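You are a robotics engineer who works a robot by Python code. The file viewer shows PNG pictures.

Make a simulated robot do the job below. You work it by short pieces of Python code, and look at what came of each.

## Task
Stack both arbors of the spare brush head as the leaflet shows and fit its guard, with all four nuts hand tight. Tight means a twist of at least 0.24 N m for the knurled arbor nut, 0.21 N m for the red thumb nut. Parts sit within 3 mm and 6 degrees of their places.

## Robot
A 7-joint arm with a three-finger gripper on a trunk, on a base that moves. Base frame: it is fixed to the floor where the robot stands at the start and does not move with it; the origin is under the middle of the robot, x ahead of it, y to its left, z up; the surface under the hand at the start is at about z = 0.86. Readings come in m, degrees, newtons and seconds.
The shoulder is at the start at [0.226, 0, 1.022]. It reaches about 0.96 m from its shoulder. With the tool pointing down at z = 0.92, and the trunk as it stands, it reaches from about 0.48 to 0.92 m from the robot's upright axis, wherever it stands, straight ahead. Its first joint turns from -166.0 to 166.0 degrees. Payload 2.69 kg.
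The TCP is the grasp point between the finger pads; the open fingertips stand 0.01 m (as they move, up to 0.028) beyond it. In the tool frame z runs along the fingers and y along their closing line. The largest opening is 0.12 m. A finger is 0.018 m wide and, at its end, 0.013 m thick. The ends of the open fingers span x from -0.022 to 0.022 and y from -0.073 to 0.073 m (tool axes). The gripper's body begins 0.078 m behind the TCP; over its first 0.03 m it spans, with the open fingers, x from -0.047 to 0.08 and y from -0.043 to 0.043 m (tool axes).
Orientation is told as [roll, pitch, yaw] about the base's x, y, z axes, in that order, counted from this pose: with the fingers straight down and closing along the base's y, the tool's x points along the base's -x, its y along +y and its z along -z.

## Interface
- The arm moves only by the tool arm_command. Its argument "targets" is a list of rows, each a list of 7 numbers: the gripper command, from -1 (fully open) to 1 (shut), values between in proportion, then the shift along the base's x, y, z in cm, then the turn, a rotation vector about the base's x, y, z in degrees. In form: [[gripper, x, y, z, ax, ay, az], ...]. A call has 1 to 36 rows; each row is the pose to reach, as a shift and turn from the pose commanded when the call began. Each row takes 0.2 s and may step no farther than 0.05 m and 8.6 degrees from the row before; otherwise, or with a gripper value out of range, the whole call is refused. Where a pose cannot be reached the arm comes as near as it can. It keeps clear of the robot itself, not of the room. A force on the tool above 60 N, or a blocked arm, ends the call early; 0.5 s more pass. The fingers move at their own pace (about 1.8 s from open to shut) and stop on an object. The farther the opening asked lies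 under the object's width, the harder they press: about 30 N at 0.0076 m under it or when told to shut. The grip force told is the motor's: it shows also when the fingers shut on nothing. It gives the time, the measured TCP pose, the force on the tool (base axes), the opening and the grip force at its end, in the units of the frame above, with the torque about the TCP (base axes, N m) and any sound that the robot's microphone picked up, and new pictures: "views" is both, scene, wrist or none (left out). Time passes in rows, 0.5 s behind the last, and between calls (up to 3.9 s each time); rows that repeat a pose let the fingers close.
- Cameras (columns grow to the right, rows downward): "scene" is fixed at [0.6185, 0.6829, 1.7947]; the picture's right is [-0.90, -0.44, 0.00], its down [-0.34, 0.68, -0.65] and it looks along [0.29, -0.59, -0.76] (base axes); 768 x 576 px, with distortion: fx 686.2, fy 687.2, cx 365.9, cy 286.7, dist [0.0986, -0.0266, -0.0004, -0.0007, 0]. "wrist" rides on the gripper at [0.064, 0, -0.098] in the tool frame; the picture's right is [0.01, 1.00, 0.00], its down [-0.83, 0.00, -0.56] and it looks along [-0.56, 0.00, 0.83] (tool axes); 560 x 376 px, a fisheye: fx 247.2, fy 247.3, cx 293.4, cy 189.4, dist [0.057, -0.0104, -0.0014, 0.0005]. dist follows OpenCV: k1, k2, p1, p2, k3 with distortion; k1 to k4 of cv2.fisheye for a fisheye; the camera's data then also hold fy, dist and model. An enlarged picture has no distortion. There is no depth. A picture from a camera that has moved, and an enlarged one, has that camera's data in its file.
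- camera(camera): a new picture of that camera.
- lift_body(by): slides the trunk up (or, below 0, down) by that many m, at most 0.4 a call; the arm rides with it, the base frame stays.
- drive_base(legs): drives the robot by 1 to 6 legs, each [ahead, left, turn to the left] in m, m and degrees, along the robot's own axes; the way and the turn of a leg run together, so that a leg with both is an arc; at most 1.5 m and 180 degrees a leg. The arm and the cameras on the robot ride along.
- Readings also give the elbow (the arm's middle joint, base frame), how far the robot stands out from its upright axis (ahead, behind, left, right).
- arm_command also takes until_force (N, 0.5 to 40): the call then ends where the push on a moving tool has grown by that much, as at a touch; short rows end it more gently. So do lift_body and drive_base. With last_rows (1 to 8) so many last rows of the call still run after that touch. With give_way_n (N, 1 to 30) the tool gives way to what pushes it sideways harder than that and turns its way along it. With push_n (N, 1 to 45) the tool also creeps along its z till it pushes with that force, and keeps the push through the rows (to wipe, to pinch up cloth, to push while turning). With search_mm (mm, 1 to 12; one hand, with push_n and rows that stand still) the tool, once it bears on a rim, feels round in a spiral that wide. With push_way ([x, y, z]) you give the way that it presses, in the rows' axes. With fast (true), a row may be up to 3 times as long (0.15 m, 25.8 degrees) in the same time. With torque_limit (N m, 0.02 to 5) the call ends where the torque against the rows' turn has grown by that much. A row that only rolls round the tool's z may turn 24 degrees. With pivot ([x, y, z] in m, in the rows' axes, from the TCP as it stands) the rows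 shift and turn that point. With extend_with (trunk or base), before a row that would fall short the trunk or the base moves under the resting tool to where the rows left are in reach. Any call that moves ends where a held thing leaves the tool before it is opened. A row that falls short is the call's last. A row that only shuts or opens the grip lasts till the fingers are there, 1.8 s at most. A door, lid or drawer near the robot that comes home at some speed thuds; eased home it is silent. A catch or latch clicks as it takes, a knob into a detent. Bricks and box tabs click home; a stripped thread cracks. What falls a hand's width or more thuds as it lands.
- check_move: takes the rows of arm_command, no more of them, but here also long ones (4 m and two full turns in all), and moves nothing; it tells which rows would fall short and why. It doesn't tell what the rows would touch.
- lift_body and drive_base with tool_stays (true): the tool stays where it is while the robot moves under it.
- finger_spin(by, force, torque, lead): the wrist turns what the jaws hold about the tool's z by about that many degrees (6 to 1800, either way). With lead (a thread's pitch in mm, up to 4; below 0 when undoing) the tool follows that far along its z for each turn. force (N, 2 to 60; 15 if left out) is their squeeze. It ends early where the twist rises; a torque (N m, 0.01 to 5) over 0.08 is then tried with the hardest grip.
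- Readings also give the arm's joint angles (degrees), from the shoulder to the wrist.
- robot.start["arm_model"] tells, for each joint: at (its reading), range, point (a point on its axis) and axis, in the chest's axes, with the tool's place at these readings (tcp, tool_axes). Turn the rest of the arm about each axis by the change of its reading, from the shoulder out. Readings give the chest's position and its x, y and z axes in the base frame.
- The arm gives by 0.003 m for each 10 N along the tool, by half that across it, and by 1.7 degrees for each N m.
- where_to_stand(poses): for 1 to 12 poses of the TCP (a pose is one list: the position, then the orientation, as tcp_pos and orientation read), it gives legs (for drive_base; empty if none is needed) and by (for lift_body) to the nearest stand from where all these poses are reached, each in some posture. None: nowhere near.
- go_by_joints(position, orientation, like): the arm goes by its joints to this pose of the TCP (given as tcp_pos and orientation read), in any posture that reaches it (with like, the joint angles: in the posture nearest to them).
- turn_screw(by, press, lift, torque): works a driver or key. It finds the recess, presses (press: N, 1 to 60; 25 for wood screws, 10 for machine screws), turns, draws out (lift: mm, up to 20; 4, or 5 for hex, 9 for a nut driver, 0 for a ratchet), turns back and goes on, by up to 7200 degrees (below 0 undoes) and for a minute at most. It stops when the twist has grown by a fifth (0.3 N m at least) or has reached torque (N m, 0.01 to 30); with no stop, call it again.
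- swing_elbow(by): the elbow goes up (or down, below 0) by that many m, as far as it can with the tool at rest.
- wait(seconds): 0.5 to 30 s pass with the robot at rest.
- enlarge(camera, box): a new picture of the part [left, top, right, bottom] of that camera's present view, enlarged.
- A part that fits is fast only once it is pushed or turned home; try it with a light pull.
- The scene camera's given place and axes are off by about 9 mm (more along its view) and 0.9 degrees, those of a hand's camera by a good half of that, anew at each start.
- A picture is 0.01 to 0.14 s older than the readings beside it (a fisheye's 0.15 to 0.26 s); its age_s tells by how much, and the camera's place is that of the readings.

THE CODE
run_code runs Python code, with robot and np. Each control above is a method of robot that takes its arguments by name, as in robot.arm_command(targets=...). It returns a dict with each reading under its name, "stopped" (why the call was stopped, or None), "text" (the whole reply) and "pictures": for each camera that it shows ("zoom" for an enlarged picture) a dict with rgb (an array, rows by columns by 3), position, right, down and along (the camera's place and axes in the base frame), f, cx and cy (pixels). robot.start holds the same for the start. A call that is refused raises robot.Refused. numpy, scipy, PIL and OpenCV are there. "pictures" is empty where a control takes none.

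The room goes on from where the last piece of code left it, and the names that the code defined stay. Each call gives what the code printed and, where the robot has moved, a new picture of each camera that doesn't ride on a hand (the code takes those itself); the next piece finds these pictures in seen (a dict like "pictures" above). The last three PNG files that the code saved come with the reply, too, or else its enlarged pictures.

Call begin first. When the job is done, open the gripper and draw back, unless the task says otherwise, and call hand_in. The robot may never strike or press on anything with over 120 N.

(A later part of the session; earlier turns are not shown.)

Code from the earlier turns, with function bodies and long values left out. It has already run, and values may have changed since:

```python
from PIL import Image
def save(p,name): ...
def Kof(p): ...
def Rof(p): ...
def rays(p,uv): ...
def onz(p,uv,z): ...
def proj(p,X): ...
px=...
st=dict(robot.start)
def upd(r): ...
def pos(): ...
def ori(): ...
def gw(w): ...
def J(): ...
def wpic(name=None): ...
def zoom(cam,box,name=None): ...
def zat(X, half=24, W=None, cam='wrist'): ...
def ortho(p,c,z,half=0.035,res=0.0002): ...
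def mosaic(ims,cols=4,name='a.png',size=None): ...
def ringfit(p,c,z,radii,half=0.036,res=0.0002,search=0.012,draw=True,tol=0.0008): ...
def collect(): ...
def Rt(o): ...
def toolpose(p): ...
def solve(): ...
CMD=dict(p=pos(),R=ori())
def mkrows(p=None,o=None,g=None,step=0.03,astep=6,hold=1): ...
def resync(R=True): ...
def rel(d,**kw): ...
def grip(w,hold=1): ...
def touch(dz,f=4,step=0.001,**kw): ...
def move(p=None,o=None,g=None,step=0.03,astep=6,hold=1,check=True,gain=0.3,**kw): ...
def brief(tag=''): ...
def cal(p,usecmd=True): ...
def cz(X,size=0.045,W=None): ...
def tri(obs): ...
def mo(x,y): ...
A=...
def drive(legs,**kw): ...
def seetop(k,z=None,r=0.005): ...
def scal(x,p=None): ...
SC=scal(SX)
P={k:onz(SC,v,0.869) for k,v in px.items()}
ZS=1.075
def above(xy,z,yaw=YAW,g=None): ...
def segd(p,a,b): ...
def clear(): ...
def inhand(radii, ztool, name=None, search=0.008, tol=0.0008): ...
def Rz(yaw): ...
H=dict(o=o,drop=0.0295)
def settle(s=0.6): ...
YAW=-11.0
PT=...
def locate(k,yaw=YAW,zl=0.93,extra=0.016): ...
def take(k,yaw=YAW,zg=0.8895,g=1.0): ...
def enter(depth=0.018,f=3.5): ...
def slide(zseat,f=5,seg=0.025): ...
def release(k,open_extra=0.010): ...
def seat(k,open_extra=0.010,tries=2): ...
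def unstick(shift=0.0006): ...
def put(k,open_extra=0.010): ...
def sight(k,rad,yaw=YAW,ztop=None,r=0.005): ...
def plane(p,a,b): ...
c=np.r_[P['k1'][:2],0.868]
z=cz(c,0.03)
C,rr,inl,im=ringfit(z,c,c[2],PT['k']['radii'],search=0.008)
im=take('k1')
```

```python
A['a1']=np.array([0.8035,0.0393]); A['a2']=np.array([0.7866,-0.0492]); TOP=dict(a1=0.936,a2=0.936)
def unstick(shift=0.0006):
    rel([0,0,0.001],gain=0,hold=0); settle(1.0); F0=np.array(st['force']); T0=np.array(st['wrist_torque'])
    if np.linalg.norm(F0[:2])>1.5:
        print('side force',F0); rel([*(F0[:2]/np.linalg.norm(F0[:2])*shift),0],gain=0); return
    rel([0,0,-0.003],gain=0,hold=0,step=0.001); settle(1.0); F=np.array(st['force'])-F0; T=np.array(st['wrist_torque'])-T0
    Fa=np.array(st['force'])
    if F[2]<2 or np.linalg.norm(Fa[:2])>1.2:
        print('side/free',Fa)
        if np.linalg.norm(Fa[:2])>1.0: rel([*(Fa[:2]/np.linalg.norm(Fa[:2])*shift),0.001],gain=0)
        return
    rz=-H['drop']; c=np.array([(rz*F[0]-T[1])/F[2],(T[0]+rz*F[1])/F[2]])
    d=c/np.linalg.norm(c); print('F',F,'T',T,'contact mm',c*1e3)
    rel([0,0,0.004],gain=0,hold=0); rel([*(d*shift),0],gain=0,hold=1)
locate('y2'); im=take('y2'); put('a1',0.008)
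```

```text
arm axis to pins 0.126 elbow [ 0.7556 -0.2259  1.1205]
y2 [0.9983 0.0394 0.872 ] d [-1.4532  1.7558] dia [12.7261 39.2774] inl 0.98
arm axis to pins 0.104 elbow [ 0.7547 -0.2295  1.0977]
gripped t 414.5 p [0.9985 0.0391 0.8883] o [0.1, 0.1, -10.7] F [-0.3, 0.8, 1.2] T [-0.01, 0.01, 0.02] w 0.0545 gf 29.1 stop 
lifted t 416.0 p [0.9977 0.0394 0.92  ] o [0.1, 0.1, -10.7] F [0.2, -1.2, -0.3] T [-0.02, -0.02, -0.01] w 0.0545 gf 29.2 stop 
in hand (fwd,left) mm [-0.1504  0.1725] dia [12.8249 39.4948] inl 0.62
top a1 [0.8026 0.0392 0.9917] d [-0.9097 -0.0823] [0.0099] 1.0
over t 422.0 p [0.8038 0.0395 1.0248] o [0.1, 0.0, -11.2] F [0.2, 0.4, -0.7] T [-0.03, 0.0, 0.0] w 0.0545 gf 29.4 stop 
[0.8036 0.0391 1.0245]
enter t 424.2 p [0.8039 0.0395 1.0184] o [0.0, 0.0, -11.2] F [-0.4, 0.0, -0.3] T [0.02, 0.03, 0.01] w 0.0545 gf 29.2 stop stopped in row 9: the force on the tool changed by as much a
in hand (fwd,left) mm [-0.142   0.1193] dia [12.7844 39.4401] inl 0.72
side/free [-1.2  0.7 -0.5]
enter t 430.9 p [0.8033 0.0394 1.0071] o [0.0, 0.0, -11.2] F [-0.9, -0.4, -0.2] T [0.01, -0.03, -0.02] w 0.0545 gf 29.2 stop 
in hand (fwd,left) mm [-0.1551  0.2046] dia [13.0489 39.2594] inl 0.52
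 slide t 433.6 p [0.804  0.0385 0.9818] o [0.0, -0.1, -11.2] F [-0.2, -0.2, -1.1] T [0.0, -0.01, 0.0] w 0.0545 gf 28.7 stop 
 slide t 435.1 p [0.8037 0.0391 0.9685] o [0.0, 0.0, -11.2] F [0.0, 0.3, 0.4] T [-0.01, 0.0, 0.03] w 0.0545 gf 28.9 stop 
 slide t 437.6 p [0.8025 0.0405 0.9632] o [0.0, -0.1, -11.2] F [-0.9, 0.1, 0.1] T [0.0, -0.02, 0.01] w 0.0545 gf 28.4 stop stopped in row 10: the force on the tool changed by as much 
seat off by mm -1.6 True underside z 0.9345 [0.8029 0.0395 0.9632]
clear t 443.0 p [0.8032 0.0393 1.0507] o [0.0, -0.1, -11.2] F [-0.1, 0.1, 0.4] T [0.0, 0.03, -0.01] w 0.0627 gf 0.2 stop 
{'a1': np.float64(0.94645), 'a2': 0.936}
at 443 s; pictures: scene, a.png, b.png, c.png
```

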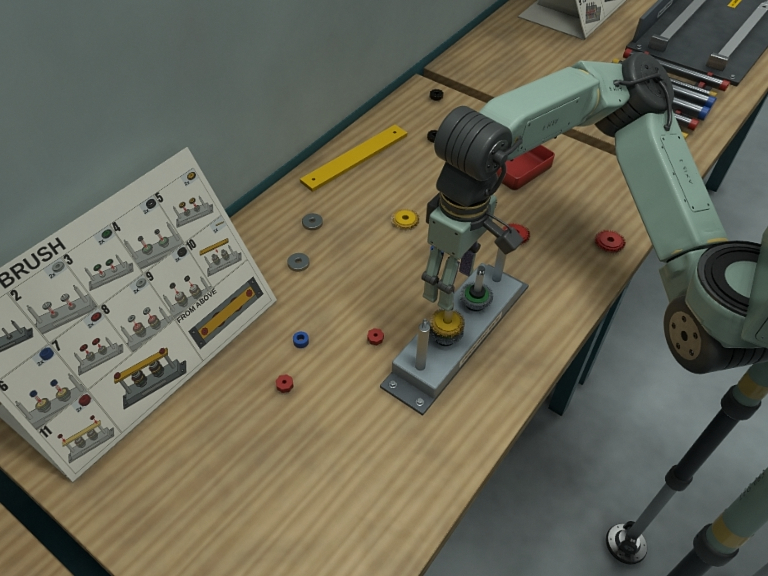

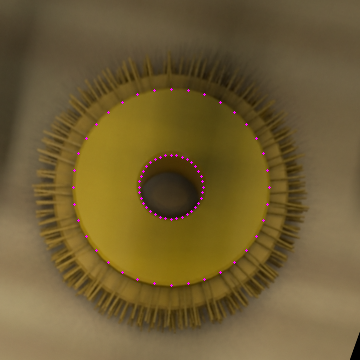

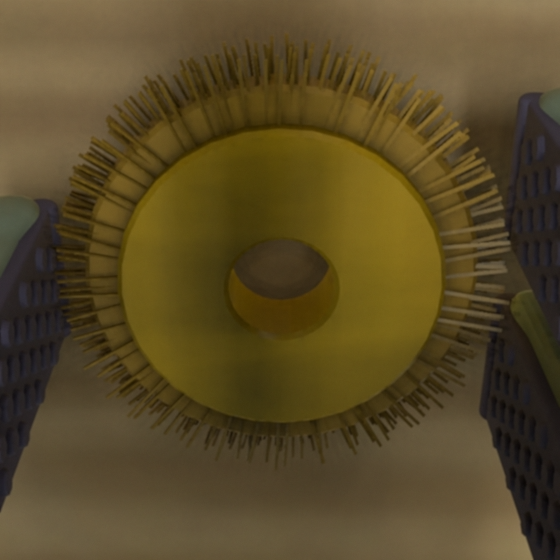

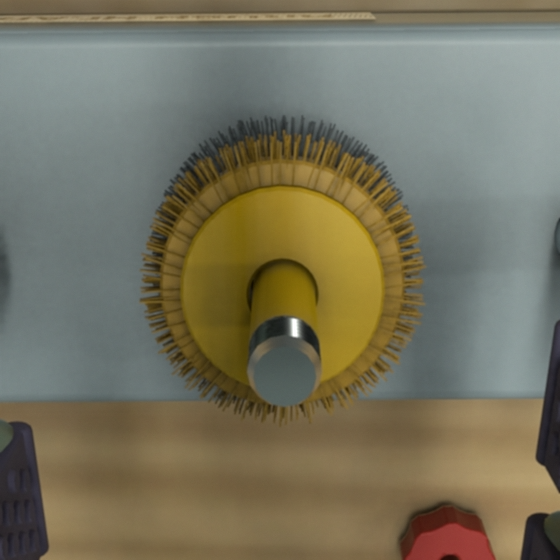

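```python
A['a1']=np.array([0.8032,0.0394]); TOP['a2']=0.935
locate('y1'); im=take('y1'); put('a2',0.008)
PT['b']['t']=0.015
locate('b1',extra=0.02); J()
```

```text
arm axis to pins 0.204 elbow [ 0.6601 -0.3414  1.0982]
y1 [ 0.9903 -0.2145  0.872 ] d [-1.4233  3.9226] dia [12.9152 39.4485] inl 0.99
arm axis to pins 0.192 elbow [ 0.6606 -0.3507  1.0795]
gripped t 451.4 p [ 0.9901 -0.215   0.8907] o [-0.1, 0.0, -10.6] F [0.3, -1.0, 0.2] T [-0.03, 0.03, -0.01] w 0.0552 gf 29.0 stop 
lifted t 452.9 p [ 0.991  -0.2146  0.9198] o [-0.1, 0.0, -10.6] F [0.6, -0.6, -0.7] T [-0.02, 0.02, -0.01] w 0.0552 gf 29.4 stop 
in hand (fwd,left) mm [0.2362 0.2212] dia [13.1119 39.6412] inl 0.61
top a2 [ 0.7858 -0.0492  0.9917] d [-0.8364  0.0426] [0.0099] 0.93
over t 459.0 p [ 0.7875 -0.0499  1.0255] o [0.1, 0.2, -11.2] F [-0.1, -0.5, 0.4] T [-0.03, 0.01, 0.01] w 0.0552 gf 29.6 stop 
[ 0.7865 -0.0494  1.0259]
enter t 462.1 p [ 0.7869 -0.0495  1.0118] o [0.0, 0.3, -11.2] F [0.0, 0.3, -0.6] T [-0.03, 0.0, 0.02] w 0.0552 gf 29.5 stop 
in hand (fwd,left) mm [0.3698 0.3438] dia [12.7879 39.7505] inl 0.76
 slide t 464.9 p [ 0.7864 -0.0499  0.987 ] o [0.0, 0.3, -11.2] F [-0.5, -0.2, -0.2] T [0.02, -0.02, 0.02] w 0.0552 gf 29.1 stop 
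 slide t 466.4 p [ 0.7864 -0.0493  0.9701] o [0.1, 0.3, -11.2] F [-1.6, -1.5, -0.5] T [0.01, 0.06, 0.02] w 0.0552 gf 28.9 stop 
 slide t 469.4 p [ 0.7863 -0.0492  0.9657] o [0.0, 0.2, -11.2] F [0.0, -0.6, 0.3] T [-0.01, 0.01, -0.02] w 0.0552 gf 29.0 stop stopped in row 11: the force on the tool changed by as much 
seat off by mm 0.4 True underside z 0.9354 [ 0.7862 -0.0497  0.9657]
clear t 474.6 p [ 0.7846 -0.0497  1.0493] o [0.1, 0.2, -11.2] F [-0.3, 0.1, -0.5] T [-0.01, 0.02, 0.03] w 0.0633 gf 0.1 stop 
{'a1': np.float64(0.94645), 'a2': np.float64(0.9474049999999999)}
arm axis to pins 0.176 elbow [ 0.6076 -0.3709  1.1124]
b1 [ 0.9013 -0.1614  0.875 ] d [-1.3405  7.0344] dia [12.9639 26.1992] inl 0.99
J [68.0, 103.9, -78.8, 105.2, -73.4, 96.9, -129.2] elbow [0.6076, -0.3709, 1.1124] base [0.2217, -0.063, -0.1] chest [0.3451, -0.0624, 1.0194]
at 479 s; pictures: scene, b.png, c.png, a.png
```

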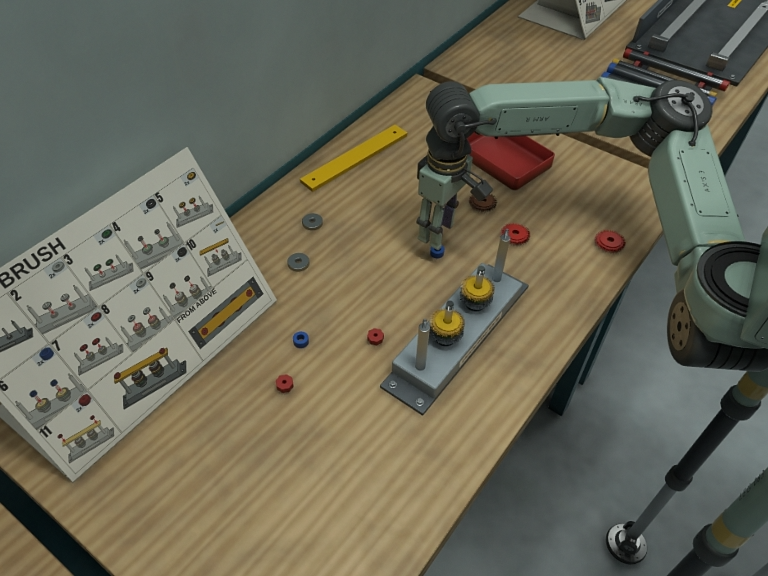

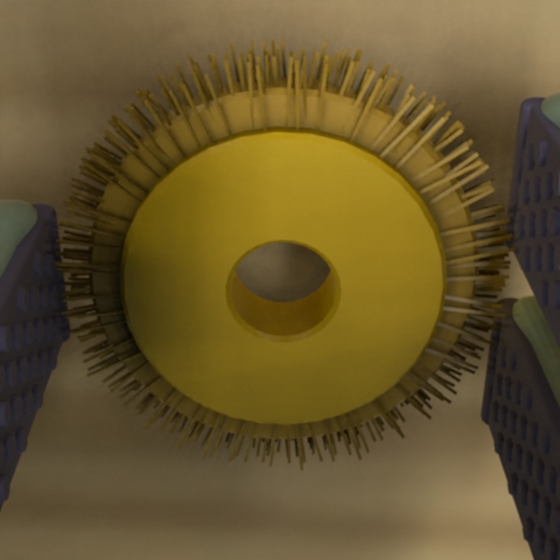

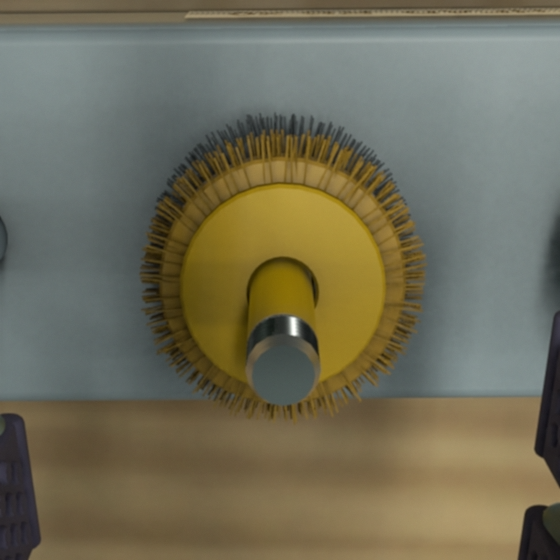

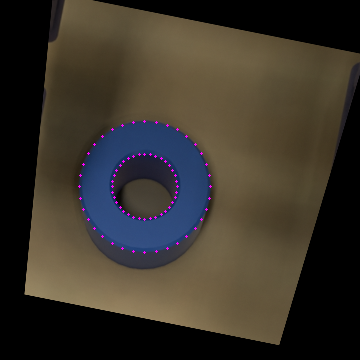

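```python
PT['b']['t']=0.012; PT['b']['radii']=[0.0065,0.013]
P['b1']=P['b1']+np.r_[Rz(YAW)@[0.0011,0.0],0]
TOP=dict(a1=0.9468,a2=0.9468)
im=take('b1'); put('a2',0.010)
```

```text
arm axis to pins 0.148 elbow [ 0.612  -0.3721  1.0953]
gripped t 482.7 p [ 0.9025 -0.1615  0.8891] o [0.0, 0.1, -11.1] F [-0.2, -0.1, 0.0] T [0.01, -0.01, -0.03] w 0.0249 gf 29.6 stop 
lifted t 484.2 p [ 0.9023 -0.1624  0.919 ] o [0.0, 0.1, -11.1] F [-0.1, -0.2, 0.0] T [0.0, -0.02, 0.04] w 0.0249 gf 30.2 stop 
in hand (fwd,left) mm [1.0377 0.838 ] dia [13.3811 27.0523] inl 0.79
top a2 [ 0.786  -0.0486  0.9917] d [-0.6294  0.6188] [0.0098] 0.97
over t 489.6 p [ 0.7862 -0.0498  1.0255] o [0.0, -0.2, -10.8] F [0.0, 0.4, -0.5] T [-0.02, -0.01, -0.04] w 0.0249 gf 29.8 stop 
[ 0.7856 -0.0497  1.0251]
enter t 492.7 p [ 0.7865 -0.0502  1.0116] o [0.0, -0.3, -10.9] F [2.8, -0.4, 1.8] T [-0.01, -0.07, 0.03] w 0.0243 gf 29.6 stop 
in hand (fwd,left) mm [1.7984 0.9534] dia [13.5513 27.1083] inl 0.60
 slide t 494.9 p [ 0.787  -0.0498  1.0052] o [0.0, -0.2, -10.9] F [1.4, -0.2, 0.1] T [0.02, -0.02, 0.03] w 0.0243 gf 29.7 stop stopped in row 4: the force on the tool changed by as much a
seat off by mm 29.1 True underside z 0.9759 [ 0.7861 -0.0496  1.0052]
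side/free [-0.2 -0.6 -0.5]
 slide t 501.5 p [ 0.7874 -0.0494  0.9804] o [0.0, 0.0, -10.8] F [0.1, -0.1, 0.1] T [0.0, 0.01, 0.01] w 0.0243 gf 29.6 stop 
 slide t 504.8 p [ 0.7858 -0.0492  0.9732] o [0.0, 0.0, -10.8] F [0.5, 0.4, 0.9] T [-0.02, 0.02, -0.03] w 0.0243 gf 29.8 stop stopped in row 14: the force on the tool changed by as much 
seat off by mm -2.9 True underside z 0.9439 [ 0.7861 -0.0496  0.9732]
clear t 509.6 p [ 0.7856 -0.0502  1.0507] o [0.0, 0.0, -10.8] F [1.0, 0.3, 0.0] T [-0.02, -0.02, 0.0] w 0.0363 gf 0.1 stop 
{'a1': 0.9468, 'a2': np.float64(0.955915)}
at 510 s; pictures: scene, b.png, c.png
```

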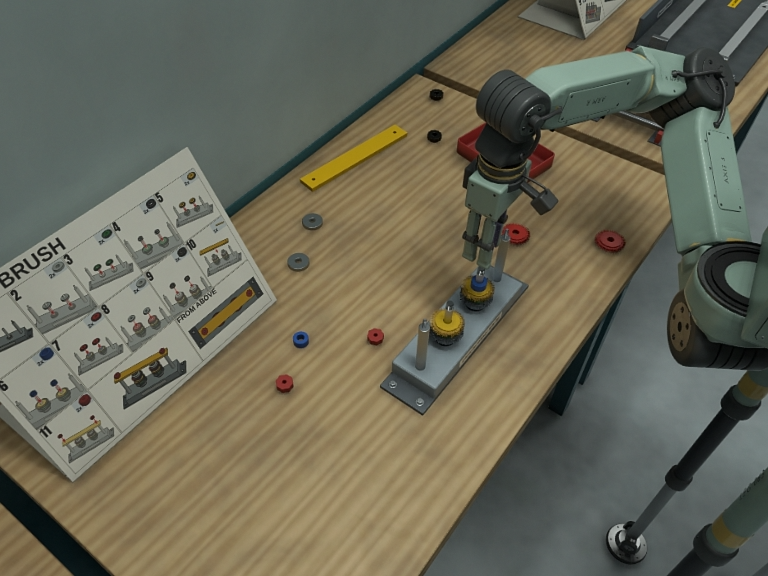

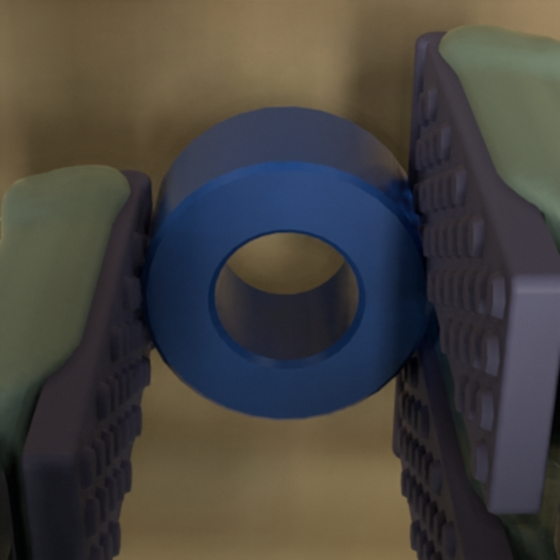

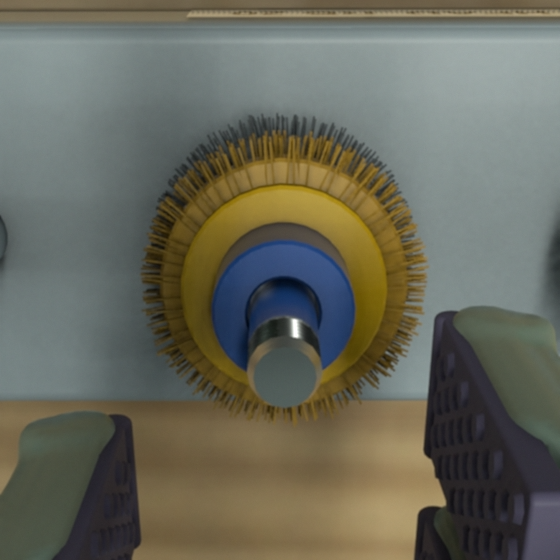

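```python
PT['b']['t']=0.014; PT['b']['radii']=[0.0065,0.0131]; TOP=dict(a1=0.9455,a2=0.9595)
def locate(k,yaw=YAW,zl=0.93,extra=0.016):
    T=PT[k[0]]; above(P[k],0.99,yaw,g=gw(T['D']+extra))
    if clear()<0.17: upd(robot.swing_elbow(by=0.06))
    move([*P[k][:2],zl],[0,0,yaw])
    if clear()<0.15: upd(robot.swing_elbow(by=0.06)); clear()
    settle()
    c=np.r_[P[k][:2],0.86+T['t']]; z=cz(c,T['D']/2+0.015)
    C,rr,inl,im=ringfit(z,c,c[2],T['radii'],search=0.008); print(k,C,'d',(C-c)[:2]*1e3,'dia',rr*2e3,'inl %.2f'%inl)
    Image.fromarray(im).save('a.png')
    if inl<0.45: raise RuntimeError('part not seen well')
    P[k]=C; return im
P['b2']=onz(SC,px['b2'],0.874)
locate('b2',extra=0.02); J(); im=take('b2'); put('a1',0.010)
```

```text
arm axis to pins 0.116 elbow [ 0.78   -0.1304  1.1478]
arm axis to pins 0.124 elbow [ 0.773  -0.1347  1.1547]
arm axis to pins 0.165 elbow [ 0.7536 -0.1125  1.1995]
b2 [1.0241 0.1293 0.874 ] d [0.9478 2.2478] dia [13.0629 26.4129] inl 0.93
J [15.7, 122.0, -113.2, 71.8, -52.1, 81.2, -122.8] elbow [0.757, -0.1166, 1.2007] base [0.2217, -0.063, -0.1] chest [0.3446, -0.0615, 1.02]
arm axis to pins 0.110 elbow [ 0.7772 -0.1345  1.139 ]
gripped t 520.7 p [1.0249 0.13   0.8893] o [0.0, -0.1, -11.2] F [0.1, 0.3, 0.5] T [-0.02, 0.02, 0.01] w 0.0244 gf 29.8 stop 
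lifted t 522.2 p [1.024  0.1282 0.9176] o [0.0, -0.1, -11.2] F [-0.3, 0.0, 0.0] T [-0.02, 0.04, 0.01] w 0.0244 gf 29.2 stop 
in hand (fwd,left) mm [1.1113 0.9846] dia [13.1985 26.5983] inl 0.74
top a1 [0.8032 0.0398 0.9917] d [-0.0061  0.3534] [0.0098] 0.99
over t 528.0 p [0.8008 0.0396 1.0251] o [-0.1, -0.1, -10.8] F [-1.0, 0.2, -0.1] T [-0.02, -0.02, 0.02] w 0.0244 gf 29.6 stop 
[0.802  0.0389 1.0251]
enter t 530.6 p [0.8015 0.0384 1.0176] o [-0.1, -0.1, -10.7] F [-0.3, -0.4, 0.0] T [0.02, 0.01, -0.01] w 0.0244 gf 29.5 stop stopped in row 11: the force on the tool changed by as much 
in hand (fwd,left) mm [1.1047 0.9559] dia [13.2162 26.641 ] inl 0.57
F [ 0.9 -0.8  4.4] T [-0.02 -0.09  0.  ] contact mm [14.4409  0.8   ]
enter t 537.7 p [0.8026 0.0389 1.0104] o [-0.1, -0.2, -10.8] F [1.6, -1.0, 1.2] T [-0.01, -0.04, 0.01] w 0.0244 gf 29.6 stop 
in hand (fwd,left) mm [1.1308 0.9554] dia [13.1971 26.6635] inl 0.56
 slide t 539.7 p [0.8026 0.0386 1.0042] o [-0.1, -0.1, -10.7] F [0.3, -0.6, 0.5] T [-0.01, 0.02, -0.01] w 0.0244 gf 29.5 stop stopped in row 3: the force on the tool changed by as much a
seat off by mm 29.3 True underside z 0.9748 [0.8032 0.0387 1.0042]
F [-0.4 -0.5  5.3] T [-0.01 -0.07  0.02] contact mm [15.4264  0.8868]
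 slide t 547.4 p [0.8016 0.0376 0.98  ] o [0.0, -0.1, -10.8] F [-0.1, 0.1, -0.4] T [-0.01, 0.0, -0.06] w 0.0244 gf 29.9 stop 
 slide t 550.9 p [0.8041 0.0387 0.9744] o [-0.1, -0.1, -10.8] F [-0.1, 0.0, 0.9] T [0.0, -0.01, 0.0] w 0.0244 gf 29.6 stop stopped in row 15: the force on the tool changed by as much 
seat off by mm -0.5 True underside z 0.9450 [0.8038 0.0388 0.9744]
clear t 555.8 p [0.8032 0.039  1.0491] o [-0.1, -0.1, -10.8] F [-0.5, -0.3, 0.2] T [0.0, 0.01, -0.02] w 0.0364 gf 0.1 stop 
{'a1': np.float64(0.9590000000000001), 'a2': 0.9595}
at 556 s; pictures: scene, a.png, b.png, c.png
```

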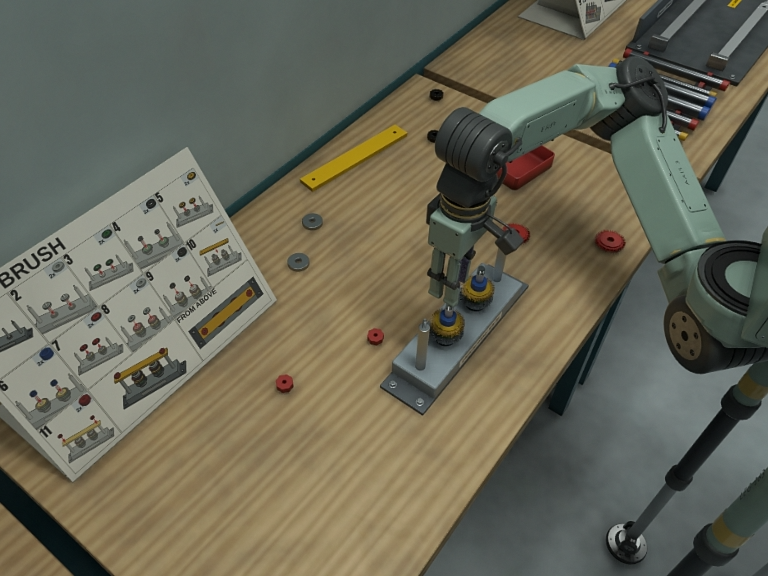

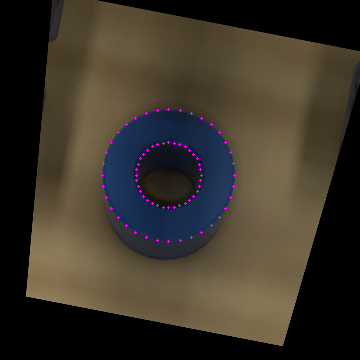

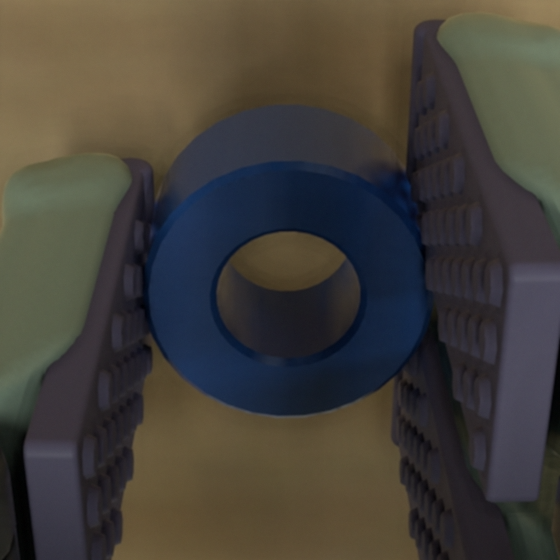

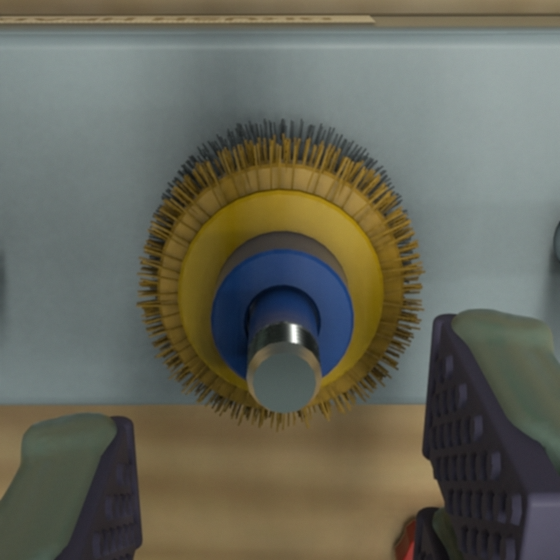

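```python
P['r1'][:2]=[0.7859,-0.2718]; P['r2'][:2]=[0.6236,-0.3316]
locate('r1'); J(); im=take('r1'); put('a1',0.008)
```

```text
arm axis to pins 0.255 elbow [ 0.4613 -0.4053  1.1305]
arm axis to pins 0.211 elbow [ 0.4569 -0.4105  1.1066]
r1 [ 0.7864 -0.2718  0.872 ] d [0.5393 0.0166] dia [12.8488 38.9844] inl 0.66
J [93.6, 102.3, -74.1, 119.3, -71.4, 97.4, -140.2] elbow [0.4599, -0.4148, 1.104] base [0.2217, -0.063, -0.1] chest [0.346, -0.0608, 1.0214]
arm axis to pins 0.186 elbow [ 0.4572 -0.4188  1.0879]
gripped t 565.4 p [ 0.7857 -0.2722  0.8885] o [0.0, 0.0, -11.1] F [0.6, 0.1, -0.2] T [0.0, 0.01, -0.01] w 0.055 gf 28.7 stop 
lifted t 566.9 p [ 0.787  -0.2723  0.9211] o [0.0, 0.0, -11.1] F [0.2, -0.1, -0.4] T [0.02, -0.01, -0.03] w 0.055 gf 28.4 stop 
in hand (fwd,left) mm [-0.3793  0.8847] dia [12.9439 39.4524] inl 0.46
top a1 [0.8025 0.0395 0.9917] d [-0.7216  0.0793] [0.0099] 1.0
over t 573.7 p [0.8037 0.038  1.0244] o [0.0, 0.0, -11.1] F [0.1, 0.4, 0.2] T [-0.02, 0.0, 0.02] w 0.055 gf 27.9 stop 
[0.8035 0.0384 1.0245]
enter t 576.8 p [0.8036 0.0394 1.0115] o [0.0, 0.0, -11.1] F [0.7, -0.2, -0.7] T [0.01, 0.0, 0.0] w 0.055 gf 27.8 stop 
in hand (fwd,left) mm [-0.9072  0.6254] dia [12.7599 39.7323] inl 0.65
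 slide t 578.6 p [0.8038 0.0389 1.0048] o [0.0, 0.0, -11.1] F [-0.3, 0.0, -0.3] T [-0.02, 0.01, 0.0] w 0.055 gf 28.3 stop stopped in row 4: the force on the tool changed by as much a
seat off by mm 16.9 True underside z 0.9759 [0.8035 0.0384 1.0048]
side/free [-0.5 -0.2 -0.6]
 slide t 584.3 p [0.8049 0.0381 0.9925] o [0.0, 0.1, -11.1] F [-0.2, -0.6, 0.1] T [-0.03, 0.03, 0.02] w 0.055 gf 28.5 stop 
 slide t 587.1 p [0.8041 0.039  0.9879] o [0.0, 0.0, -11.1] F [0.1, -0.1, 0.6] T [0.01, 0.07, 0.0] w 0.055 gf 28.4 stop stopped in row 11: the force on the tool changed by as much 
seat off by mm 0.0 True underside z 0.9590 [0.8035 0.0384 0.9879]
clear t 591.2 p [0.8035 0.039  1.0502] o [0.0, 0.0, -11.1] F [0.7, 0.0, 0.6] T [-0.01, 0.01, 0.03] w 0.0627 gf 0.1 stop 
{'a1': np.float64(0.971035), 'a2': 0.9595}
at 591 s; pictures: scene, a.png, b.png, c.png
```

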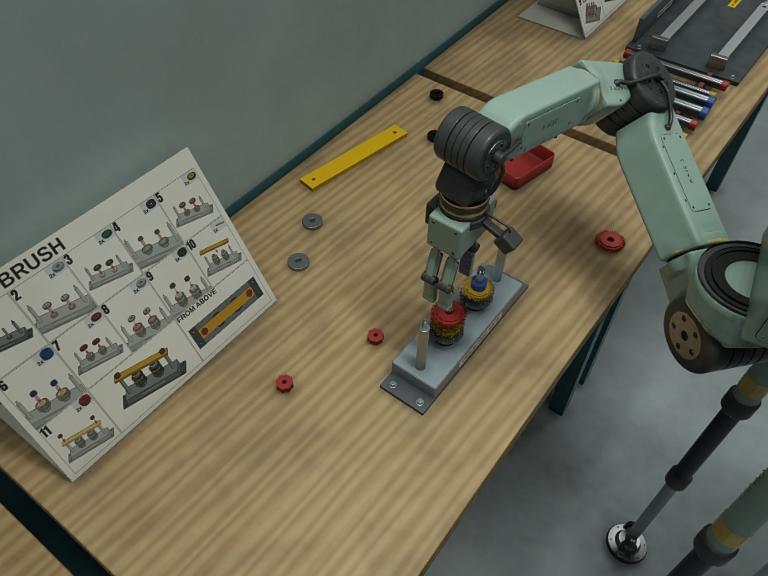

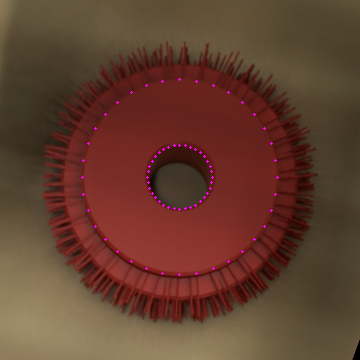

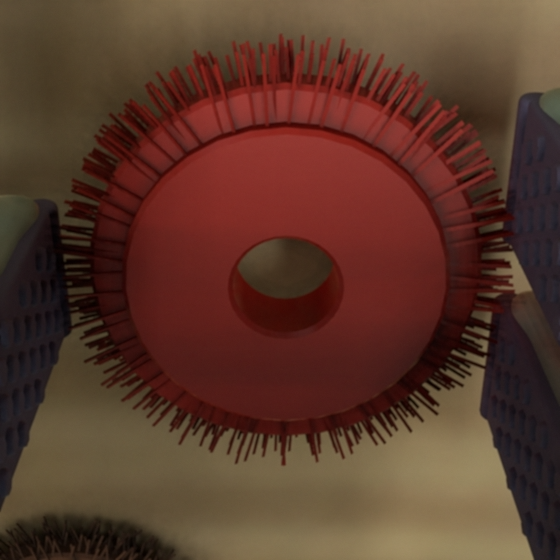

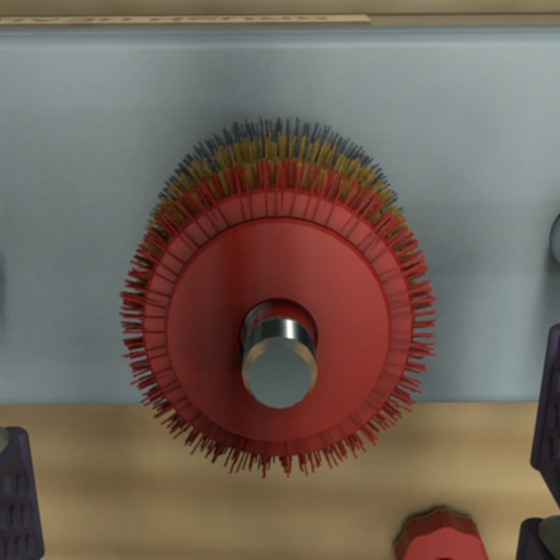

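```python
above([0.72,-0.25],ZS,-25)
for p in [[0.6236,-0.3316,1.075],[0.6236,-0.3316,0.99],[0.6236,-0.3316,0.889]]: print(robot.check_move(targets=mkrows(p,[0,0,-35]))['text'])
locate('r2',yaw=-35); J(); im=take('r2',yaw=-35); put('a2',0.008)
```

```text
every row is in reach
every row is in reach
every row is in reach
arm axis to pins 0.332 elbow [ 0.2986 -0.3894  1.0766]
arm axis to pins 0.297 elbow [ 0.2963 -0.3916  1.0219]
r2 [ 0.6237 -0.3321  0.872 ] d [ 0.0834 -0.5133] dia [12.8668 39.0258] inl 0.62
J [119.0, 87.1, -62.5, 132.6, -72.8, 111.9, -128.8] elbow [0.2963, -0.3916, 1.0219] base [0.2217, -0.063, -0.1] chest [0.3453, -0.0614, 1.0232]
arm axis to pins 0.282 elbow [ 0.2991 -0.3908  0.9752]
gripped t 602.1 p [ 0.6229 -0.3326  0.8897] o [0.0, -0.1, -35.0] F [0.9, 0.6, 0.5] T [0.0, -0.04, -0.04] w 0.055 gf 28.9 stop 
lifted t 603.7 p [ 0.6234 -0.3329  0.9191] o [0.0, -0.1, -35.0] F [-0.1, -0.5, 0.0] T [-0.02, 0.02, -0.01] w 0.055 gf 28.5 stop 
in hand (fwd,left) mm [0.1198 0.6347] dia [12.8089 39.7486] inl 0.51
top a2 [ 0.7852 -0.0482  0.9917] d [-1.428   1.0339] [0.0099] 0.94
over t 610.3 p [ 0.7868 -0.051   1.0267] o [0.1, 0.1, -10.7] F [0.5, -0.7, -0.1] T [0.06, 0.01, -0.01] w 0.055 gf 28.8 stop 
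[ 0.7863 -0.0497  1.0255]
enter t 613.4 p [ 0.7859 -0.0501  1.0114] o [0.1, 0.2, -10.6] F [-0.4, -0.1, -0.2] T [0.02, -0.02, 0.01] w 0.055 gf 28.6 stop 
in hand (fwd,left) mm [0.1053 0.6711] dia [12.7522 39.7511] inl 0.73
 slide t 615.7 p [ 0.7859 -0.0496  0.9917] o [0.1, 0.2, -10.6] F [0.6, -0.7, 0.2] T [0.01, 0.01, 0.0] w 0.055 gf 28.8 stop 
 slide t 617.8 p [ 0.7867 -0.0494  0.9886] o [0.1, 0.2, -10.6] F [0.0, -0.2, 0.3] T [-0.01, 0.0, 0.02] w 0.055 gf 28.7 stop stopped in row 8: the force on the tool changed by as much a
seat off by mm -0.5 True underside z 0.9590 [ 0.7863 -0.0497  0.9886]
clear t 622.0 p [ 0.7841 -0.0494  1.0503] o [0.1, 0.2, -10.6] F [1.0, -1.1, 0.1] T [0.0, 0.01, -0.02] w 0.0628 gf 0.1 stop 
{'a1': np.float64(0.971035), 'a2': np.float64(0.97097)}
at 622 s; pictures: scene, a.png, b.png, c.png
```

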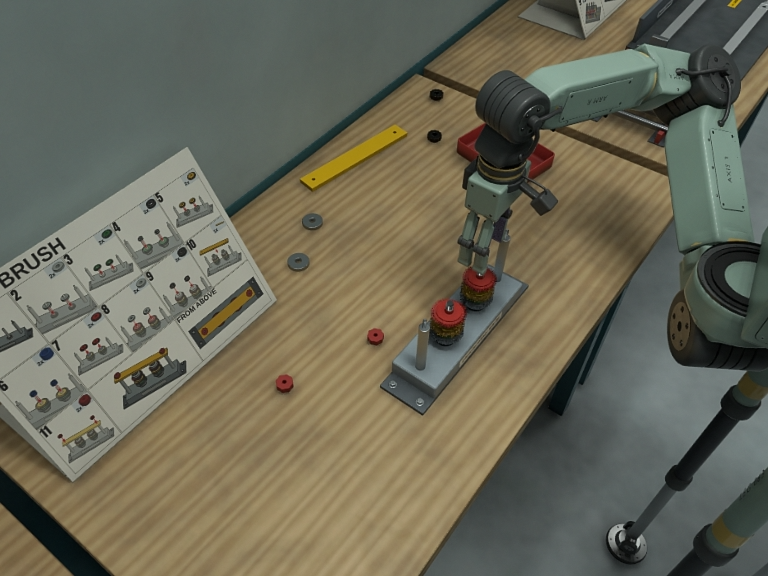

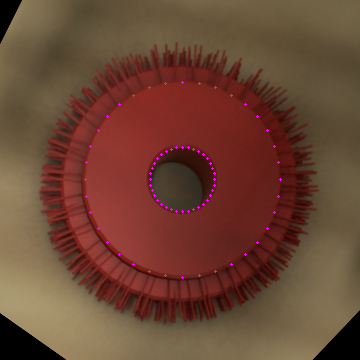

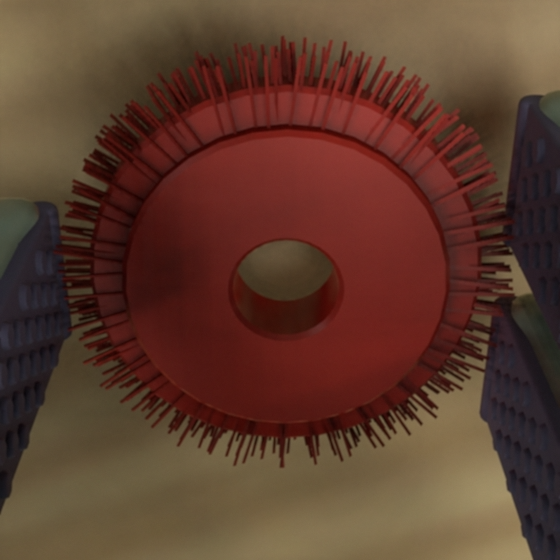

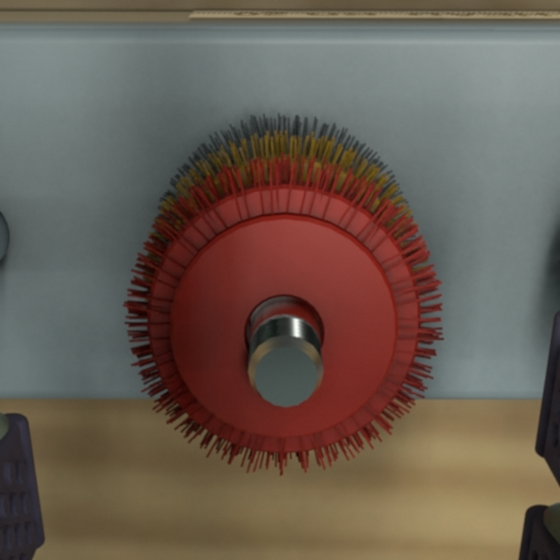

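```python
def stand(x,y):
    b=st['robot x, y, heading']; d=Rz(-b[2])@(np.array([x,y])-b[:2])
    drive([[float(d[0]),float(d[1]),float(-b[2])]])
PT['w']['t']=0.0085; TOP=dict(a1=0.9705,a2=0.9705)
above([0.86,-0.02],ZS); stand(0.34,-0.19)
locate('w2'); J(); im=take('w2'); above([0.98,-0.1],ZS); stand(0.22,-0.06); put('a1',0.010)
```

```text
drive t 625.8 p [ 0.979  -0.1452  1.0755] o [0.3, -0.1, -11.8] F [-0.6, -0.2, 0.9] T [0.02, -0.02, -0.02] w 0.0628 gf 0.1 stop 
J [54.2, 117.2, -65.7, 102.1, -57.1, 104.9, -109.6] elbow [0.7758, -0.4209, 1.1983] base [0.3372, -0.1866, -0.1] chest [0.4649, -0.1877, 1.0207]
arm axis to pins 0.147 elbow [ 0.8837 -0.2924  1.1545]
arm axis to pins 0.149 elbow [ 0.8802 -0.2963  1.1591]
arm axis to pins 0.157 elbow [ 0.8611 -0.2756  1.2083]
w2 [ 1.1192 -0.0232  0.8685] d [-0.7583  2.8028] dia [14.14   39.5835] inl 0.85
J [22.6, 123.5, -109.4, 80.1, -53.1, 79.6, -120.8] elbow [0.8602, -0.2757, 1.2101] base [0.3376, -0.187, -0.1] chest [0.4646, -0.1877, 1.0203]
arm axis to pins 0.147 elbow [ 0.8878 -0.3002  1.1385]
gripped t 635.9 p [ 1.1191 -0.0237  0.8906] o [-0.1, 0.2, -11.1] F [0.0, 0.2, 0.7] T [0.02, 0.02, -0.01] w 0.0393 gf 30.0 stop 
lifted t 637.6 p [ 1.1193 -0.0229  0.9192] o [-0.1, 0.2, -11.1] F [0.0, 1.1, -1.1] T [0.03, -0.02, 0.01] w 0.0393 gf 30.2 stop 
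in hand (fwd,left) mm [1.3623 0.3412] dia [14.3614 40.1133] inl 0.55
drive t 642.5 p [0.8612 0.0264 1.0747] o [-0.2, -0.2, -11.6] F [-0.7, 0.2, -1.0] T [-0.03, 0.01, 0.02] w 0.0393 gf 30.2 stop 
J [48.1, 119.2, -68.0, 101.0, -56.4, 103.3, -105.5] elbow [0.6748, -0.2708, 1.2085] base [0.2211, -0.0641, 0.5] chest [0.347, -0.0628, 1.021]
top a1 [0.8027 0.0401 0.9917] d [-0.4604  0.677 ] [0.0099] 1.0
over t 646.0 p [0.8014 0.0393 1.0246] o [0.0, 0.1, -11.1] F [-0.2, -0.9, -0.4] T [-0.01, 0.0, 0.01] w 0.0393 gf 29.5 stop 
[0.8019 0.0395 1.0257]
enter t 649.1 p [0.8025 0.0395 1.012 ] o [0.0, 0.1, -11.1] F [-0.5, -0.5, -0.6] T [-0.03, 0.05, 0.0] w 0.0393 gf 30.3 stop 
in hand (fwd,left) mm [1.8162 0.4695] dia [14.3848 40.2349] inl 0.80
 slide t 650.9 p [0.8026 0.0401 1.0057] o [0.0, 0.1, -11.1] F [0.3, -0.2, -1.5] T [0.01, 0.02, 0.01] w 0.0393 gf 29.7 stop stopped in row 3: the force on the tool changed by as much a
seat off by mm 5.0 True underside z 0.9755 [0.8019 0.0395 1.0057]
side/free [ 0.7 -0.7 -0.5]
 slide t 658.0 p [0.8026 0.0399 0.9992] o [0.0, 0.1, -11.1] F [0.8, 0.3, 0.1] T [0.03, 0.01, 0.0] w 0.0393 gf 30.5 stop stopped in row 5: the force on the tool changed by as much a
seat off by mm -1.5 True underside z 0.9690 [0.8019 0.0395 0.9992]
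clear t 661.7 p [0.8016 0.0387 1.0477] o [0.0, 0.1, -11.1] F [0.1, -0.6, 0.9] T [-0.01, -0.01, 0.01] w 0.0505 gf 0.0 stop 
{'a1': np.float64(0.9774849999999999), 'a2': 0.9705}
at 662 s; pictures: scene, a.png, b.png, c.png
```

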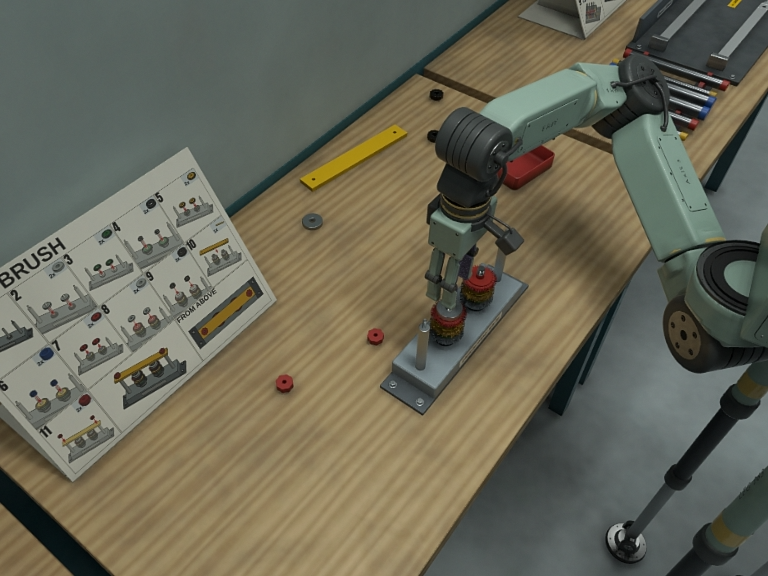

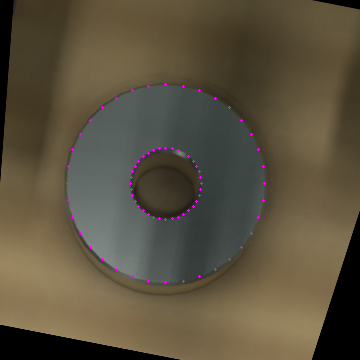

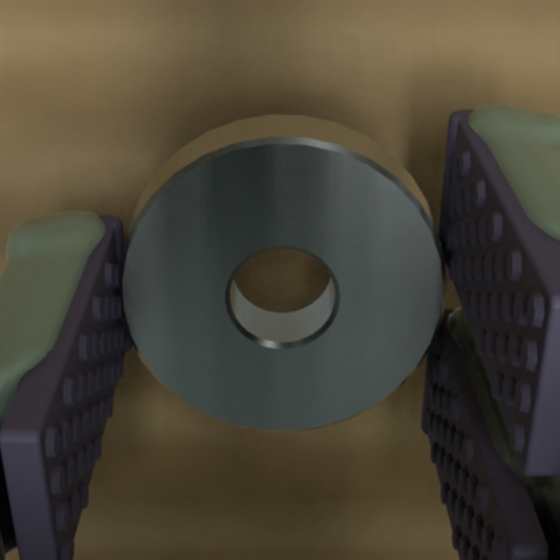

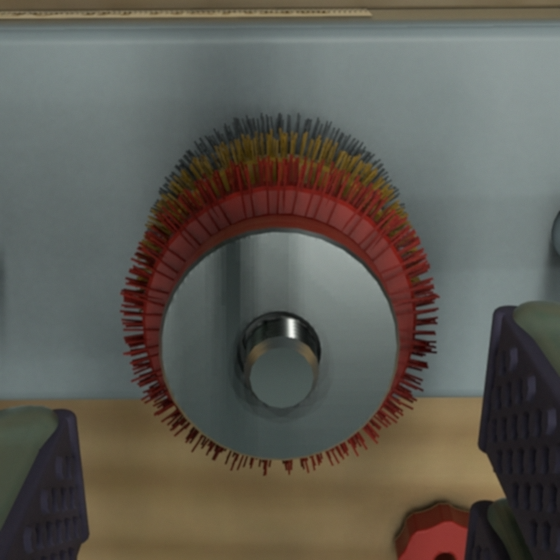

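```python
above([0.86,-0.02],ZS); stand(0.34,-0.19)
locate('w1'); J(); im=take('w1'); above([0.98,-0.16],ZS); stand(0.22,-0.06); put('a2',0.010)
move([0.80,-0.3,ZS]); zoom('scene',[400,230,530,380],'a.png')
```

```text
drive t 665.5 p [ 0.9773 -0.154   1.0754] o [0.0, -0.1, -12.2] F [-0.5, 0.4, -1.0] T [0.05, 0.03, 0.02] w 0.0505 gf 0.0 stop 
J [52.4, 113.4, -63.1, 102.4, -59.8, 108.7, -107.5] elbow [0.7848, -0.4307, 1.1783] base [0.3377, -0.1942, -0.3] chest [0.4642, -0.1905, 1.0208]
arm axis to pins 0.165 elbow [ 0.8746 -0.3446  1.1303]
arm axis to pins 0.172 elbow [ 0.8604 -0.3474  1.1498]
w1 [ 1.1498 -0.1268  0.8685] d [0.3421 2.5499] dia [14.1995 39.8041] inl 0.78
J [33.3, 111.6, -94.8, 77.2, -67.9, 90.4, -126.7] elbow [0.8604, -0.3474, 1.1498] base [0.3381, -0.1946, -0.3] chest [0.4651, -0.1913, 1.0215]
arm axis to pins 0.170 elbow [ 0.8677 -0.3549  1.1303]
gripped t 674.4 p [ 1.1502 -0.1267  0.8895] o [-0.1, -0.1, -10.9] F [0.3, 0.0, 1.3] T [-0.03, 0.03, -0.02] w 0.0389 gf 30.1 stop 
lifted t 675.9 p [ 1.1488 -0.127   0.9193] o [-0.1, 0.0, -10.9] F [-0.4, 0.7, -0.2] T [0.03, 0.01, 0.0] w 0.0389 gf 30.5 stop 
in hand (fwd,left) mm [-0.1152  0.2799] dia [13.2553 41.0301] inl 0.56
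drive t 681.2 p [ 0.8619 -0.022   1.0754] o [0.5, -0.1, -11.6] F [-0.1, -0.2, -1.2] T [-0.01, 0.01, 0.01] w 0.0389 gf 29.0 stop 
J [55.6, 118.0, -66.1, 102.2, -56.4, 104.2, -111.7] elbow [0.6502, -0.2951, 1.2009] base [0.2239, -0.0587, -0.4] chest [0.3462, -0.0559, 1.0208]
top a2 [ 0.7855 -0.0495  0.9917] d [-1.0854 -0.3267] [0.0099] 0.99
over t 684.6 p [ 0.7866 -0.0487  1.0244] o [0.2, 0.0, -11.0] F [0.9, -0.1, -1.1] T [0.01, -0.01, 0.03] w 0.0389 gf 30.0 stop 
[ 0.7866 -0.0495  1.0251]
enter t 687.4 p [ 0.7865 -0.0494  1.0176] o [0.1, 0.0, -11.0] F [-0.5, 0.5, -0.7] T [0.0, 0.06, 0.01] w 0.0389 gf 29.7 stop stopped in row 11: the force on the tool changed by as much 
in hand (fwd,left) mm [0.2717 0.2765] dia [14.4017 40.2155] inl 0.81
side/free [ 1.7 -0.7 -0.4]
enter t 694.0 p [ 0.7877 -0.0499  1.0067] o [0.1, 0.0, -11.0] F [0.5, -0.3, -1.0] T [0.04, -0.03, -0.03] w 0.0389 gf 30.0 stop 
in hand (fwd,left) mm [0.2588 0.2723] dia [14.4001 40.2125] inl 0.76
 slide t 695.5 p [ 0.7883 -0.0495  1.0062] o [0.1, 0.0, -11.0] F [1.0, 0.2, -0.7] T [0.01, -0.01, -0.01] w 0.0389 gf 30.0 stop stopped in row 1: the force on the tool changed by as much a
seat off by mm 6.2 True underside z 0.9767 [ 0.7873 -0.0498  1.0062]
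side/free [-0.9 -1.1  5.4]
 slide t 701.6 p [ 0.7872 -0.0504  1.0063] o [0.2, 0.1, -11.1] F [-0.8, 0.0, -0.3] T [-0.01, 0.04, 0.02] w 0.0389 gf 30.1 stop stopped in row 1: the force on the tool changed by as much a
seat off by mm 6.3 True underside z 0.9768 [ 0.787  -0.0502  1.0063]
F [ 0.2 -0.5  6. ] T [ 0.04  0.02 -0.04] contact mm [-4.3172  9.1262]
 slide t 708.6 p [ 0.7871 -0.0505  1.0067] o [0.2, 0.1, -11.1] F [0.0, 0.1, 0.1] T [0.05, -0.03, 0.01] w 0.0389 gf 30.3 stop stopped in row 1: the force on the tool changed by as much a
seat off by mm 6.7 True underside z 0.9772 [ 0.7867 -0.0497  1.0067]
side/free [2.8 1.3 4.9]
 slide t 714.9 p [ 0.7875 -0.0485  1.0056] o [0.1, 0.0, -11.0] F [-0.1, -0.3, 0.5] T [0.03, -0.02, 0.02] w 0.0389 gf 29.9 stop stopped in row 5: the force on the tool changed by as much a
seat off by mm 5.6 True underside z 0.9761 [ 0.7873 -0.0494  1.0056]
in hand (fwd,left) mm [0.2722 0.2887] dia [14.4188 40.2948] inl 0.73
Traceback (most recent call last):
  File "code52", line 2, in <module>
    locate('w1'); J(); im=take('w1'); above([0.98,-0.16],ZS); stand(0.22,-0.06); put('a2',0.010)
                                                                                 ~~~^^^^^^^^^^^^
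  File "code36", line 7, in put
    seat(k,open_extra,tries=3)
    ~~~~^^^^^^^^^^^^^^^^^^^^^^
  File "code32", line 26, in seat
    save(inhand(H['T']['radii'],H['zt'])[2],'c.png'); raise RuntimeError('seat not as expected')
                                                      ^^^^^^^^^^^^^^^^^^^^^^^^^^^^^^^^^^^^^^^^^^
RuntimeError: seat not as expected
at 715 s; pictures: scene, a.png, b.png, c.png
```

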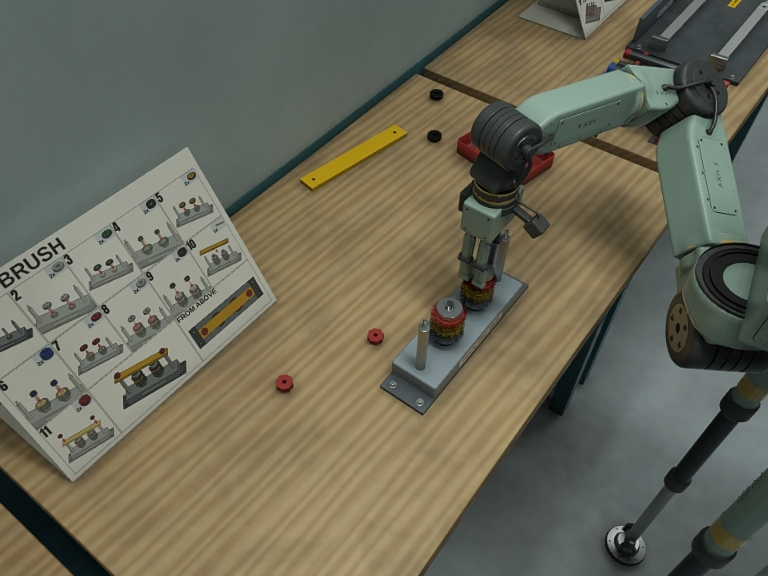

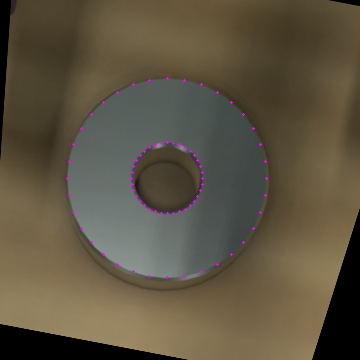

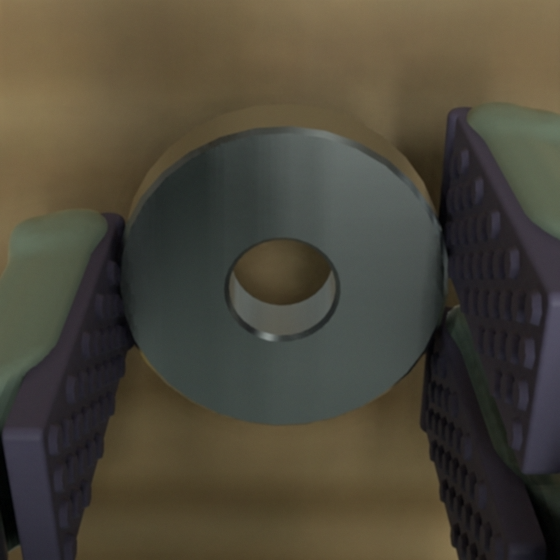

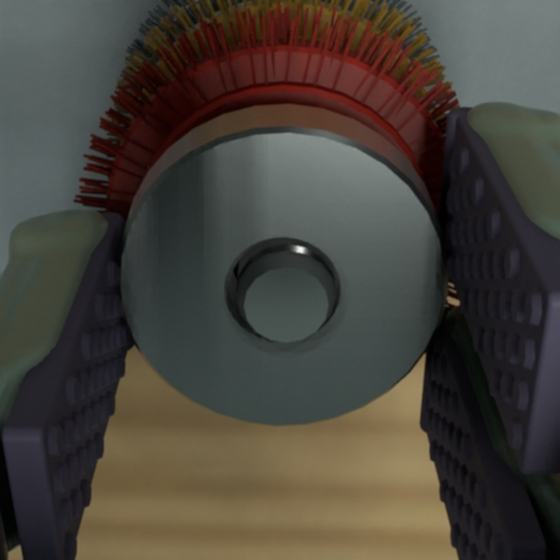

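```python
rel([0,0,0.0025],gain=0,hold=0); rel([-0.0001,0.0005,0],gain=0); settle(0.8); brief()
save(inhand(H['T']['radii'],H['zt'])[2],'a.png')
r=touch(0.012,f=4,step=0.0008,gain=0); brief(); print(CMD['p'],CMD['p'][2]-H['drop'])
if r['stopped'] and CMD['p'][2]-H['drop']<0.972: release('a2')
```

```text
t 716.8 p [ 0.787  -0.0481  1.0082] o [0.1, 0.0, -11.0] F [0.1, -0.7, -0.5] T [-0.01, 0.02, 0.03] w 0.0389 gf 29.6 stop 
in hand (fwd,left) mm [0.239  0.2595] dia [14.44   40.3067] inl 0.80
 t 718.8 p [ 0.787  -0.0477  1.0054] o [0.1, 0.0, -11.0] F [-0.2, 0.2, -0.3] T [0.0, -0.01, -0.02] w 0.0389 gf 29.9 stop stopped in row 7: the force on the tool changed by as much a
[ 0.7872 -0.0489  1.0054] 0.9758850000000001
at 719 s; pictures: scene, a.png
```

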